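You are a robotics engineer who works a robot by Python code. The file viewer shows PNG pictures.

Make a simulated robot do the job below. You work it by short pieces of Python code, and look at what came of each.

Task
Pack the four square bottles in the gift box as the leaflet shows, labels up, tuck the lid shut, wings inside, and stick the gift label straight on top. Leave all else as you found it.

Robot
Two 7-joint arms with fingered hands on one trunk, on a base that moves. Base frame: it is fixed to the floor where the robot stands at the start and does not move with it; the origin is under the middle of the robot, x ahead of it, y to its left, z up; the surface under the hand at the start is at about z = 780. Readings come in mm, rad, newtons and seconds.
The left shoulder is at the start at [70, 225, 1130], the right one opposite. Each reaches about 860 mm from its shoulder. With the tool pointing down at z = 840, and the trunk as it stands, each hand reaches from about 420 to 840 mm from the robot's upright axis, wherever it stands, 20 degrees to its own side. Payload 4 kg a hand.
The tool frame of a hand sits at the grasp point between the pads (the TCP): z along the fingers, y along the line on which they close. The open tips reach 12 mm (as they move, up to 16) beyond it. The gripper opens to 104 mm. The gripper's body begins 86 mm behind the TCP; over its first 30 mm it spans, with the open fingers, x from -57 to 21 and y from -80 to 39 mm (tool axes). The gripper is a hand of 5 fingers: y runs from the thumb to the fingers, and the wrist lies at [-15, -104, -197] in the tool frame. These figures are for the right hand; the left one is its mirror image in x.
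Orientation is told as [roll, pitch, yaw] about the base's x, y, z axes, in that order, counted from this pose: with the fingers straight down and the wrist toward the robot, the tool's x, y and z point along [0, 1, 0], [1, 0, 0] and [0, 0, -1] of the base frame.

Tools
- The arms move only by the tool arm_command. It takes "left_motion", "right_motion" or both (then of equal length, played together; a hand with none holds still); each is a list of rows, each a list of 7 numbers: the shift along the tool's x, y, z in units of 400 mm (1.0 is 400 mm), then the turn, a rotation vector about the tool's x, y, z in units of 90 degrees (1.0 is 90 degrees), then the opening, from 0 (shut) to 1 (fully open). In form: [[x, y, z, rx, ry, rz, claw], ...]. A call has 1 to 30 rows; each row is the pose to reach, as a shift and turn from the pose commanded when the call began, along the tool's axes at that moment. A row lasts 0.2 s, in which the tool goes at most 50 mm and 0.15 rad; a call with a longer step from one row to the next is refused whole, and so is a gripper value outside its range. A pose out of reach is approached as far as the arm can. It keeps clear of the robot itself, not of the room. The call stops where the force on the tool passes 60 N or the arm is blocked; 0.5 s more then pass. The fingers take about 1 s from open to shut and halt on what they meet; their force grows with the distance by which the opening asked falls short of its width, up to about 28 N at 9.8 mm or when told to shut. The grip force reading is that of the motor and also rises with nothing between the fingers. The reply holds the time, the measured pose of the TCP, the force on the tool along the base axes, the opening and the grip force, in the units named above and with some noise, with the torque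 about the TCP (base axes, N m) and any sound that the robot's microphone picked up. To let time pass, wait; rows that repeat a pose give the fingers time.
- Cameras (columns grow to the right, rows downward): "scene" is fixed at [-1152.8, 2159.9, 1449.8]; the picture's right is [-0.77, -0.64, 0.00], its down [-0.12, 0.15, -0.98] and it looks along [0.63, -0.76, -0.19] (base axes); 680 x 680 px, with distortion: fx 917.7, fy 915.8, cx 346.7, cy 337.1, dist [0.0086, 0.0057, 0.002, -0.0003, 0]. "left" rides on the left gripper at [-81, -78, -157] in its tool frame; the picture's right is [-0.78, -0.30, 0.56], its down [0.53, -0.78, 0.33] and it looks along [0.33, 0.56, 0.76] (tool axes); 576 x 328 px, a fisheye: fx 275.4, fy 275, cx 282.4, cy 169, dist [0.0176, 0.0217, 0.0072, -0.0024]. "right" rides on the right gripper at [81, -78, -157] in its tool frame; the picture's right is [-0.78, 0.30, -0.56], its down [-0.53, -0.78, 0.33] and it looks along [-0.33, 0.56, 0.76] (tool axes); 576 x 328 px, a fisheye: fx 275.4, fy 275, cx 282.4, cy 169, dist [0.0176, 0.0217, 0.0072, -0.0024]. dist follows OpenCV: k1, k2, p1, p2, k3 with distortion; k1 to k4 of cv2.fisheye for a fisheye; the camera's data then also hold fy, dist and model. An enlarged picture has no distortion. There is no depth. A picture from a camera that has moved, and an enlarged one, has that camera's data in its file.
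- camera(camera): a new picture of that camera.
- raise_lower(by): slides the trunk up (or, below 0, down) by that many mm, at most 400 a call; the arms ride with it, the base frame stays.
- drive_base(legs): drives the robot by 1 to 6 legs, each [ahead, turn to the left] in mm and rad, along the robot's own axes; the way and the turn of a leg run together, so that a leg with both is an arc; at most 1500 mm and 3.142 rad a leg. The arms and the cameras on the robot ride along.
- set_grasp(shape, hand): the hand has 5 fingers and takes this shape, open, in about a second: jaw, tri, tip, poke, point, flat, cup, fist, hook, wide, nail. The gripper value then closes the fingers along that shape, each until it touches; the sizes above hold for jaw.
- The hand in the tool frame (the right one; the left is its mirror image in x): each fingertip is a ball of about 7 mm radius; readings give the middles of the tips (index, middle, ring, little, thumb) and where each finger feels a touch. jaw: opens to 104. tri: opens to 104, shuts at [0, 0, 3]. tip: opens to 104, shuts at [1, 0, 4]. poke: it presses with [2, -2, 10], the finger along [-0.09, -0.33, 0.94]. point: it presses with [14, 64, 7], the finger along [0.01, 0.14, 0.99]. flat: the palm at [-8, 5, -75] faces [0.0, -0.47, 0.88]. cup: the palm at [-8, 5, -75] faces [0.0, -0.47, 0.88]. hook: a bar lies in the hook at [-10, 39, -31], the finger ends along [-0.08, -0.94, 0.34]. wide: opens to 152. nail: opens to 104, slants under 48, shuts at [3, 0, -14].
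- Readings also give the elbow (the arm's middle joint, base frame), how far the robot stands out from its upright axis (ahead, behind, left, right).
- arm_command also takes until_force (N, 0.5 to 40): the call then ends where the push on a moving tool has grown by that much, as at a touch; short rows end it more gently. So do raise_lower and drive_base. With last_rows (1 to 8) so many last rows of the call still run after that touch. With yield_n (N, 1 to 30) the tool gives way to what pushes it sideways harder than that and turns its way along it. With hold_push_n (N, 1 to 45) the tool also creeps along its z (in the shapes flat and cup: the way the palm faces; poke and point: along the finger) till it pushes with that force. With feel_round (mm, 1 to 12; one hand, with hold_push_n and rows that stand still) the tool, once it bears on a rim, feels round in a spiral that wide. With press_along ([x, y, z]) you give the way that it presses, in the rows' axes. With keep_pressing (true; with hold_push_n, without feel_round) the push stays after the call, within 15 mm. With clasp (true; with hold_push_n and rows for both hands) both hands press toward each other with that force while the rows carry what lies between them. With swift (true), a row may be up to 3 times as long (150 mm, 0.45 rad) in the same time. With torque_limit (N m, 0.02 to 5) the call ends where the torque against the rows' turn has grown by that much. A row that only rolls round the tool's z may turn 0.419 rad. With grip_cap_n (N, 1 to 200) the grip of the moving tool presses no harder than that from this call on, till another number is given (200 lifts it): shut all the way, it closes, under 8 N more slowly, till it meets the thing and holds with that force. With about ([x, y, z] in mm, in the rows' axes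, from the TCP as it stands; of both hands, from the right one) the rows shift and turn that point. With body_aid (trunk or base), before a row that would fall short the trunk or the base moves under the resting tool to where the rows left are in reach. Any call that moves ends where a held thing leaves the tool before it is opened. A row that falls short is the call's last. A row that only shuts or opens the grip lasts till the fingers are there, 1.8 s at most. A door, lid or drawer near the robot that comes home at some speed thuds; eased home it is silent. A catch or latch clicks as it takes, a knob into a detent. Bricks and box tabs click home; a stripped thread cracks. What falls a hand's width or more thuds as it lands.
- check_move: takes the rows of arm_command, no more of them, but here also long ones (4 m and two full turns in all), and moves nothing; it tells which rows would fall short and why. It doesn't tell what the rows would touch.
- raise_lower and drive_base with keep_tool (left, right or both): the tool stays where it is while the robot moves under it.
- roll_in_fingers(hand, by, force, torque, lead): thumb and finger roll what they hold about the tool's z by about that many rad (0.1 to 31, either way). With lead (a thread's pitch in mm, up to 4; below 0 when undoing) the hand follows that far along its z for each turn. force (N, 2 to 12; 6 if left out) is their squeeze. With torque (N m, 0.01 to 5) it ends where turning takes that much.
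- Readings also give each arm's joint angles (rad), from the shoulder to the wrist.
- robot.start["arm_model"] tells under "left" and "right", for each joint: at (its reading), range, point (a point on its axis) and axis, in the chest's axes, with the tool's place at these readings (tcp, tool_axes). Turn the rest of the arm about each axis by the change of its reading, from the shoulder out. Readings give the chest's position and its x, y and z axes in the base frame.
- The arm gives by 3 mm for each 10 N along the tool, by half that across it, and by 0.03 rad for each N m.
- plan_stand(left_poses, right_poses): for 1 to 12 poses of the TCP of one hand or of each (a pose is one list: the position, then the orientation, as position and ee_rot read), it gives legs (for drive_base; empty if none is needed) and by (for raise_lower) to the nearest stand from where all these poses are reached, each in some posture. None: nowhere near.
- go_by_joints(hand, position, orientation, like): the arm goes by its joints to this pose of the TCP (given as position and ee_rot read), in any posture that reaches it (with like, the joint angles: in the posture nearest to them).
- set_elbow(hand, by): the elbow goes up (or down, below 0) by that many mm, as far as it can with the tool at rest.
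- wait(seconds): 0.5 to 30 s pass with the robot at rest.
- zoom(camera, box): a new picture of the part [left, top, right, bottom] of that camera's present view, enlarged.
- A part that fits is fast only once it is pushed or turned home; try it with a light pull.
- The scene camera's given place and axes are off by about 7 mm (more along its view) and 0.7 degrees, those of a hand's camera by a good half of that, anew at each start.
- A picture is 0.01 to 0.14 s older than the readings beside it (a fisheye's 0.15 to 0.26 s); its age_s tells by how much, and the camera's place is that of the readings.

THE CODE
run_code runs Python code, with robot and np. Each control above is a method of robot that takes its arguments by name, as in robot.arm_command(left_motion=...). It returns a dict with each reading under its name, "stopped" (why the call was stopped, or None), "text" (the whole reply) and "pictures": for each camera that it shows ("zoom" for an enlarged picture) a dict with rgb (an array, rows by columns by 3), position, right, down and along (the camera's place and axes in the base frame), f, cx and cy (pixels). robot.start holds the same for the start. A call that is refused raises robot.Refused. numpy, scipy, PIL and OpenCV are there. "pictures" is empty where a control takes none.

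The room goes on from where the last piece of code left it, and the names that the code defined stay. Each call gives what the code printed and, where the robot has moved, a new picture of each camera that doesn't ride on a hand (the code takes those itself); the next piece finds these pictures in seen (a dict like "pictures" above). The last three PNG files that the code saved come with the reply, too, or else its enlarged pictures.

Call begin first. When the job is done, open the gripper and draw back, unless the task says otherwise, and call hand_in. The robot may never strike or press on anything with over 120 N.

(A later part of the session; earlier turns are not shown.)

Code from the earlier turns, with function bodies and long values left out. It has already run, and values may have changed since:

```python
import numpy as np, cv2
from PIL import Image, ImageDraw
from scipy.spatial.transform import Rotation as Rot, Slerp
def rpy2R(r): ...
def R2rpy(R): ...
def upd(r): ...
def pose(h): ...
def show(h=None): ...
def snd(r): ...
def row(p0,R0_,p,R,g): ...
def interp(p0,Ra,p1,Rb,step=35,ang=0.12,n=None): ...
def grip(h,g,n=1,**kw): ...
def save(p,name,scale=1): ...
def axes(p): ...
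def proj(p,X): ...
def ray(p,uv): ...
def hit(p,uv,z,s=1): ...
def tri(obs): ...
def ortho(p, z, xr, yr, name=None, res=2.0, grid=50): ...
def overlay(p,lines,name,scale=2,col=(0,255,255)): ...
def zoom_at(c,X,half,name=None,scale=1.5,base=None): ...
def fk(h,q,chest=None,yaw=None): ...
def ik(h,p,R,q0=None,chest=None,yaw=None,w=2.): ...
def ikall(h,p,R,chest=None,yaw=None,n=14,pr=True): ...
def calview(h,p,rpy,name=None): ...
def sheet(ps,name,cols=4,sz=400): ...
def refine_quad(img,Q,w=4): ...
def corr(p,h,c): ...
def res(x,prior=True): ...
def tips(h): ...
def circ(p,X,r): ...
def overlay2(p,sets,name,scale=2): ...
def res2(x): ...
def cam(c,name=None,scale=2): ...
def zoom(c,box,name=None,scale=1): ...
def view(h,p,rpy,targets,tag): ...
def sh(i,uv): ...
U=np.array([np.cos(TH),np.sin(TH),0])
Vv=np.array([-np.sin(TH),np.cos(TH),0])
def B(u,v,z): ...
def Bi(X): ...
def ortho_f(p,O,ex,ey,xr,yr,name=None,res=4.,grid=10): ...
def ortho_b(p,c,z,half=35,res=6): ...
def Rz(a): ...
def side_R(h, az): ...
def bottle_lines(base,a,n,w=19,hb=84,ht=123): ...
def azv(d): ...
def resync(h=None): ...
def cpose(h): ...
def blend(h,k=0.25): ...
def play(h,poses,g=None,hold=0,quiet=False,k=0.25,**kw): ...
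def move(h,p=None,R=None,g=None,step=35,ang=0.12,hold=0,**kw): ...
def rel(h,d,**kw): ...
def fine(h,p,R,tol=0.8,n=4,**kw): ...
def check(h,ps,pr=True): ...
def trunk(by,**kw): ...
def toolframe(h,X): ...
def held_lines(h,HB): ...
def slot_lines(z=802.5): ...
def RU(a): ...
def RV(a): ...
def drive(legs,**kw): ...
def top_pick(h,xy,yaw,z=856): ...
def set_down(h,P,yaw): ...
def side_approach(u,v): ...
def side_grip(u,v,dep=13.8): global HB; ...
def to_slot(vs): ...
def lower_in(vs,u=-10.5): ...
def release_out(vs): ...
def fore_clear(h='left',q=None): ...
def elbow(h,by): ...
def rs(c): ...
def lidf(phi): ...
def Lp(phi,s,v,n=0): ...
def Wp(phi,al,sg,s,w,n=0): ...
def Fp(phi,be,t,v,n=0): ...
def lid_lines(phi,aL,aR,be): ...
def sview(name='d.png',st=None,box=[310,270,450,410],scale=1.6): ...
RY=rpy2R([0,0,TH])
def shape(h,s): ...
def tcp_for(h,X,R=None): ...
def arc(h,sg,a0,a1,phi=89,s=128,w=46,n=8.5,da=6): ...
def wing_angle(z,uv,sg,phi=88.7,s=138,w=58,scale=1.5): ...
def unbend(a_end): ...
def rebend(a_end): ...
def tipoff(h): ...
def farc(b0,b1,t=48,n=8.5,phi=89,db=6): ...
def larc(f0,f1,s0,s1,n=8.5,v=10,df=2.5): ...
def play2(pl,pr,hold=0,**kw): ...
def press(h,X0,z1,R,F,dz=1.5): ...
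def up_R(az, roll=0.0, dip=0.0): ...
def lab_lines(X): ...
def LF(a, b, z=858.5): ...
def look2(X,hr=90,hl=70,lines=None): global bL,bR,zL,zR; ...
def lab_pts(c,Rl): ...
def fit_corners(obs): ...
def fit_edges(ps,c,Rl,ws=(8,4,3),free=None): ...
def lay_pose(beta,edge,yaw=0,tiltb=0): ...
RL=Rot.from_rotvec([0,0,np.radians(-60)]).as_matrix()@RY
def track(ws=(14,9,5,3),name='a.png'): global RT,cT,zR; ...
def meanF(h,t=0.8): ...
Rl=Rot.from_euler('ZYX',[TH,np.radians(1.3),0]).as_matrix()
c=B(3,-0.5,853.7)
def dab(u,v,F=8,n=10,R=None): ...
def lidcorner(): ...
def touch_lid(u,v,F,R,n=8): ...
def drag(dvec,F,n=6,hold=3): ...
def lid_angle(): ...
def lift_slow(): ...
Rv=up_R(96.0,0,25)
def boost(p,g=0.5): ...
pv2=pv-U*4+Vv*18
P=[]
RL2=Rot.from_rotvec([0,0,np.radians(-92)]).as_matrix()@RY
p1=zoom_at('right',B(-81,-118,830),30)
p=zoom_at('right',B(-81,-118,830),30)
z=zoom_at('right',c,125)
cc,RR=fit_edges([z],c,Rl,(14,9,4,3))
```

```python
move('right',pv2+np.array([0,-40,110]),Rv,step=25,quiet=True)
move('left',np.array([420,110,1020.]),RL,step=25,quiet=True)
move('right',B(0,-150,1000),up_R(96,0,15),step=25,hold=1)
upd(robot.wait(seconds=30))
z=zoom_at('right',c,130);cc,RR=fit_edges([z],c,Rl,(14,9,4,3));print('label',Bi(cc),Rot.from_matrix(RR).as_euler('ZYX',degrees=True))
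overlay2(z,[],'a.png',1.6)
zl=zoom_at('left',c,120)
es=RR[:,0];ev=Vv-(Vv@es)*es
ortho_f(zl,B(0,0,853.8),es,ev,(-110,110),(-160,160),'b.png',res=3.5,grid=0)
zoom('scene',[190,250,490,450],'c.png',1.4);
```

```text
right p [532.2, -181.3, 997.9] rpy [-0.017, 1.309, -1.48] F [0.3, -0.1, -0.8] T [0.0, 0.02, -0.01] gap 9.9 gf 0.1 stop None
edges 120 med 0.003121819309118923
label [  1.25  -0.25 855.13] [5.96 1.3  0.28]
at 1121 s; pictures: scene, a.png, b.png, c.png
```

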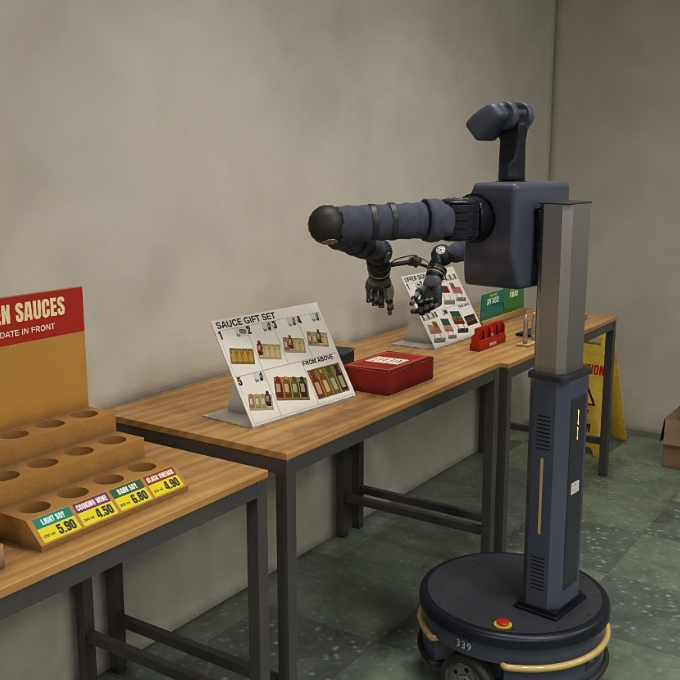

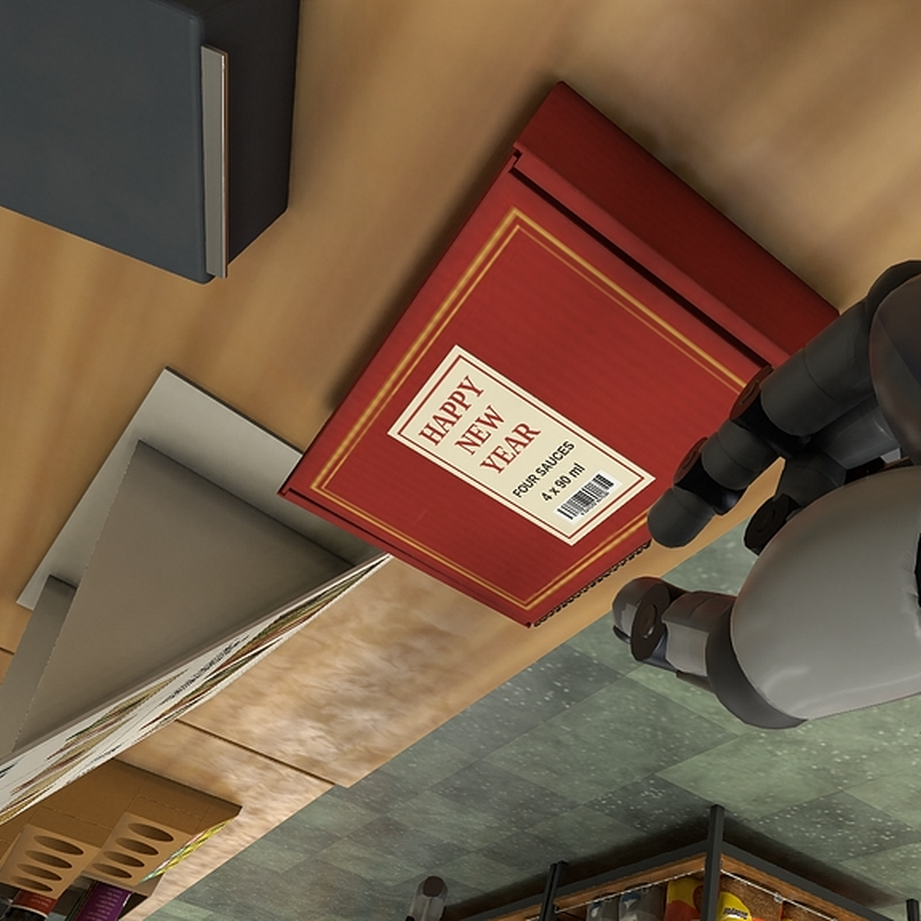

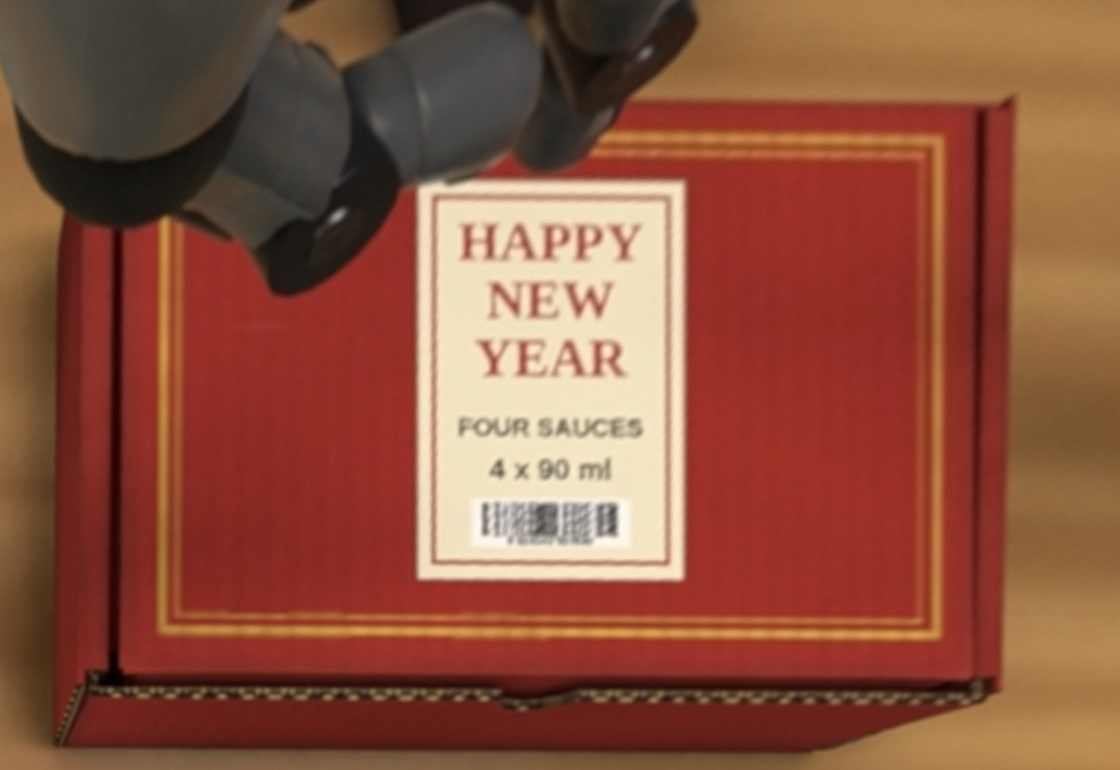

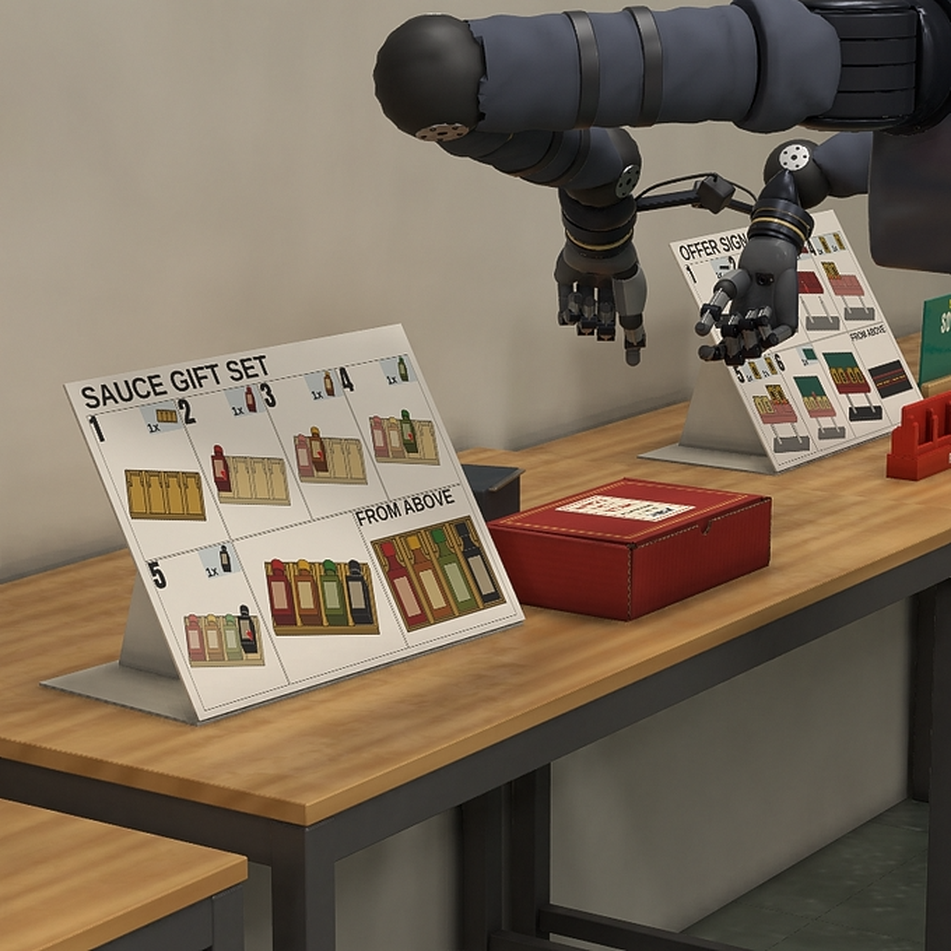

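```python
move('right',np.array([430,-240,1040.]),up_R(96,0,15),step=30,quiet=True)
move('left',np.array([380,170,1050.]),RL,step=30,quiet=True)
shape('left','jaw');shape('right','jaw')
grip('left',1.0,2,grip_cap_n=200);grip('right',1.0,2,grip_cap_n=200)
drive([[-60,0]])
upd(robot.wait(seconds=3));show()
now=cam('scene');st=robot.start['pictures']['scene']['rgb']
Image.fromarray(np.hstack([st[200:560,0:640],now['rgb'][200:560,0:640]])).resize((1920,540),Image.LANCZOS).save('a.png')
zoom('scene',[335,335,445,410],'c.png',1.3);
```

```text
>> left hand out of reach, approached as far as the arm can: row 3 (row 3: joint 4 at its end (1 is at the shoulder); short by 5.0 mm and 0.0 rad)
left p [382.8, 168.3, 1048.9] rpy [-0.004, -0.002, -0.941] F [0.2, 0.6, 0.2] T [-0.01, -0.02, 0.0] gap 94.4 gf 0.0 stop None
right p [428.2, -239.8, 1039.9] rpy [-0.015, 1.31, -1.48] F [1.2, -1.1, 0.5] T [0.02, -0.01, 0.06] gap 102.9 gf 0.0 stop None
robot [-24.6, 2.3, -0.005] [-22.3, 0.6, 1313.6]
left p [325.5, 168.1, 1048.9] rpy [-0.004, -0.002, -0.941] F [-0.6, 0.1, -0.3] T [-0.01, 0.02, 0.03] gap 94.4 gf 0.1 stop None
right p [370.0, -240.2, 1039.9] rpy [-0.016, 1.311, -1.481] F [-0.2, 0.3, -1.0] T [-0.01, 0.0, -0.01] gap 102.9 gf 0.0 stop None
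at 1135 s; pictures: scene, a.png, c.png
```

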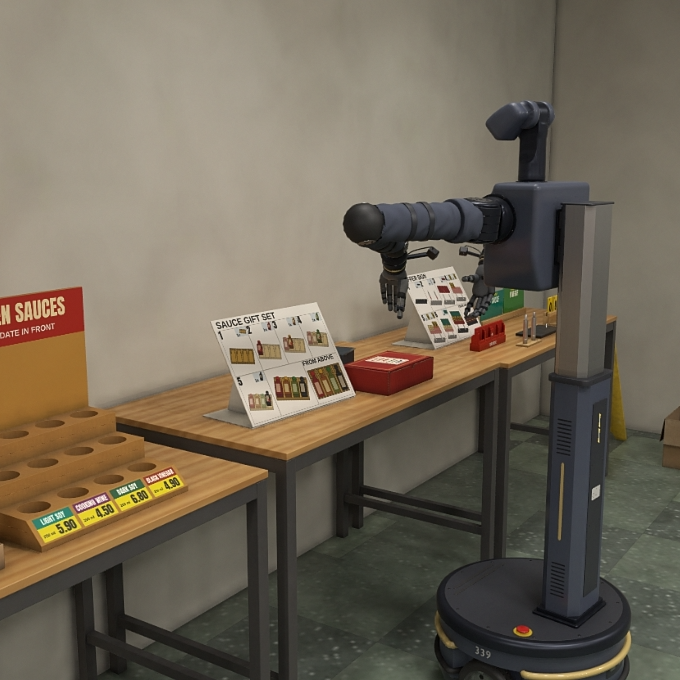

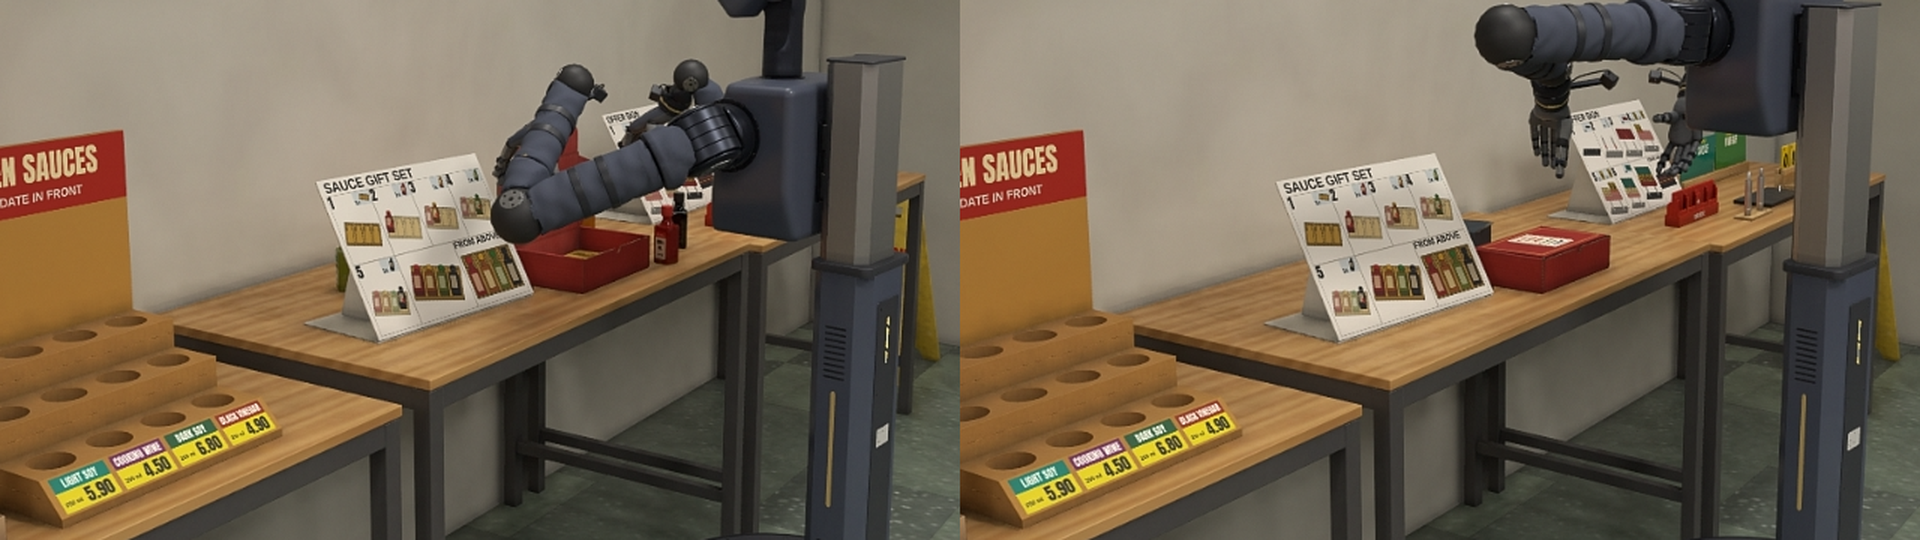

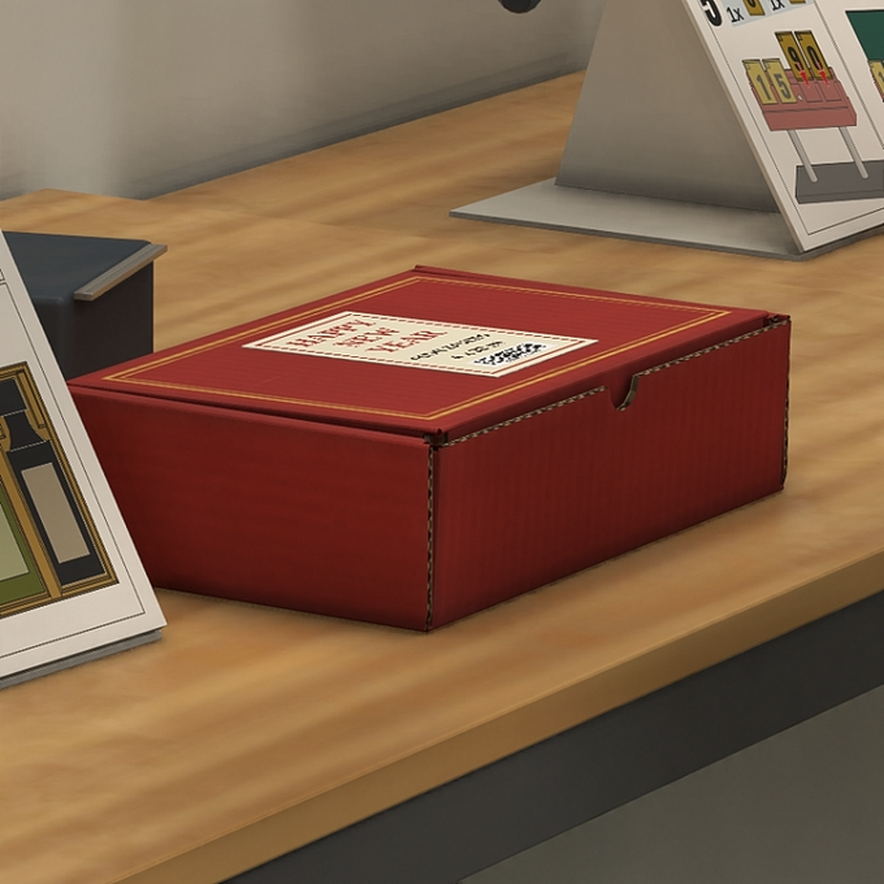

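Request:
hand_in()

```text
Handed in.
```

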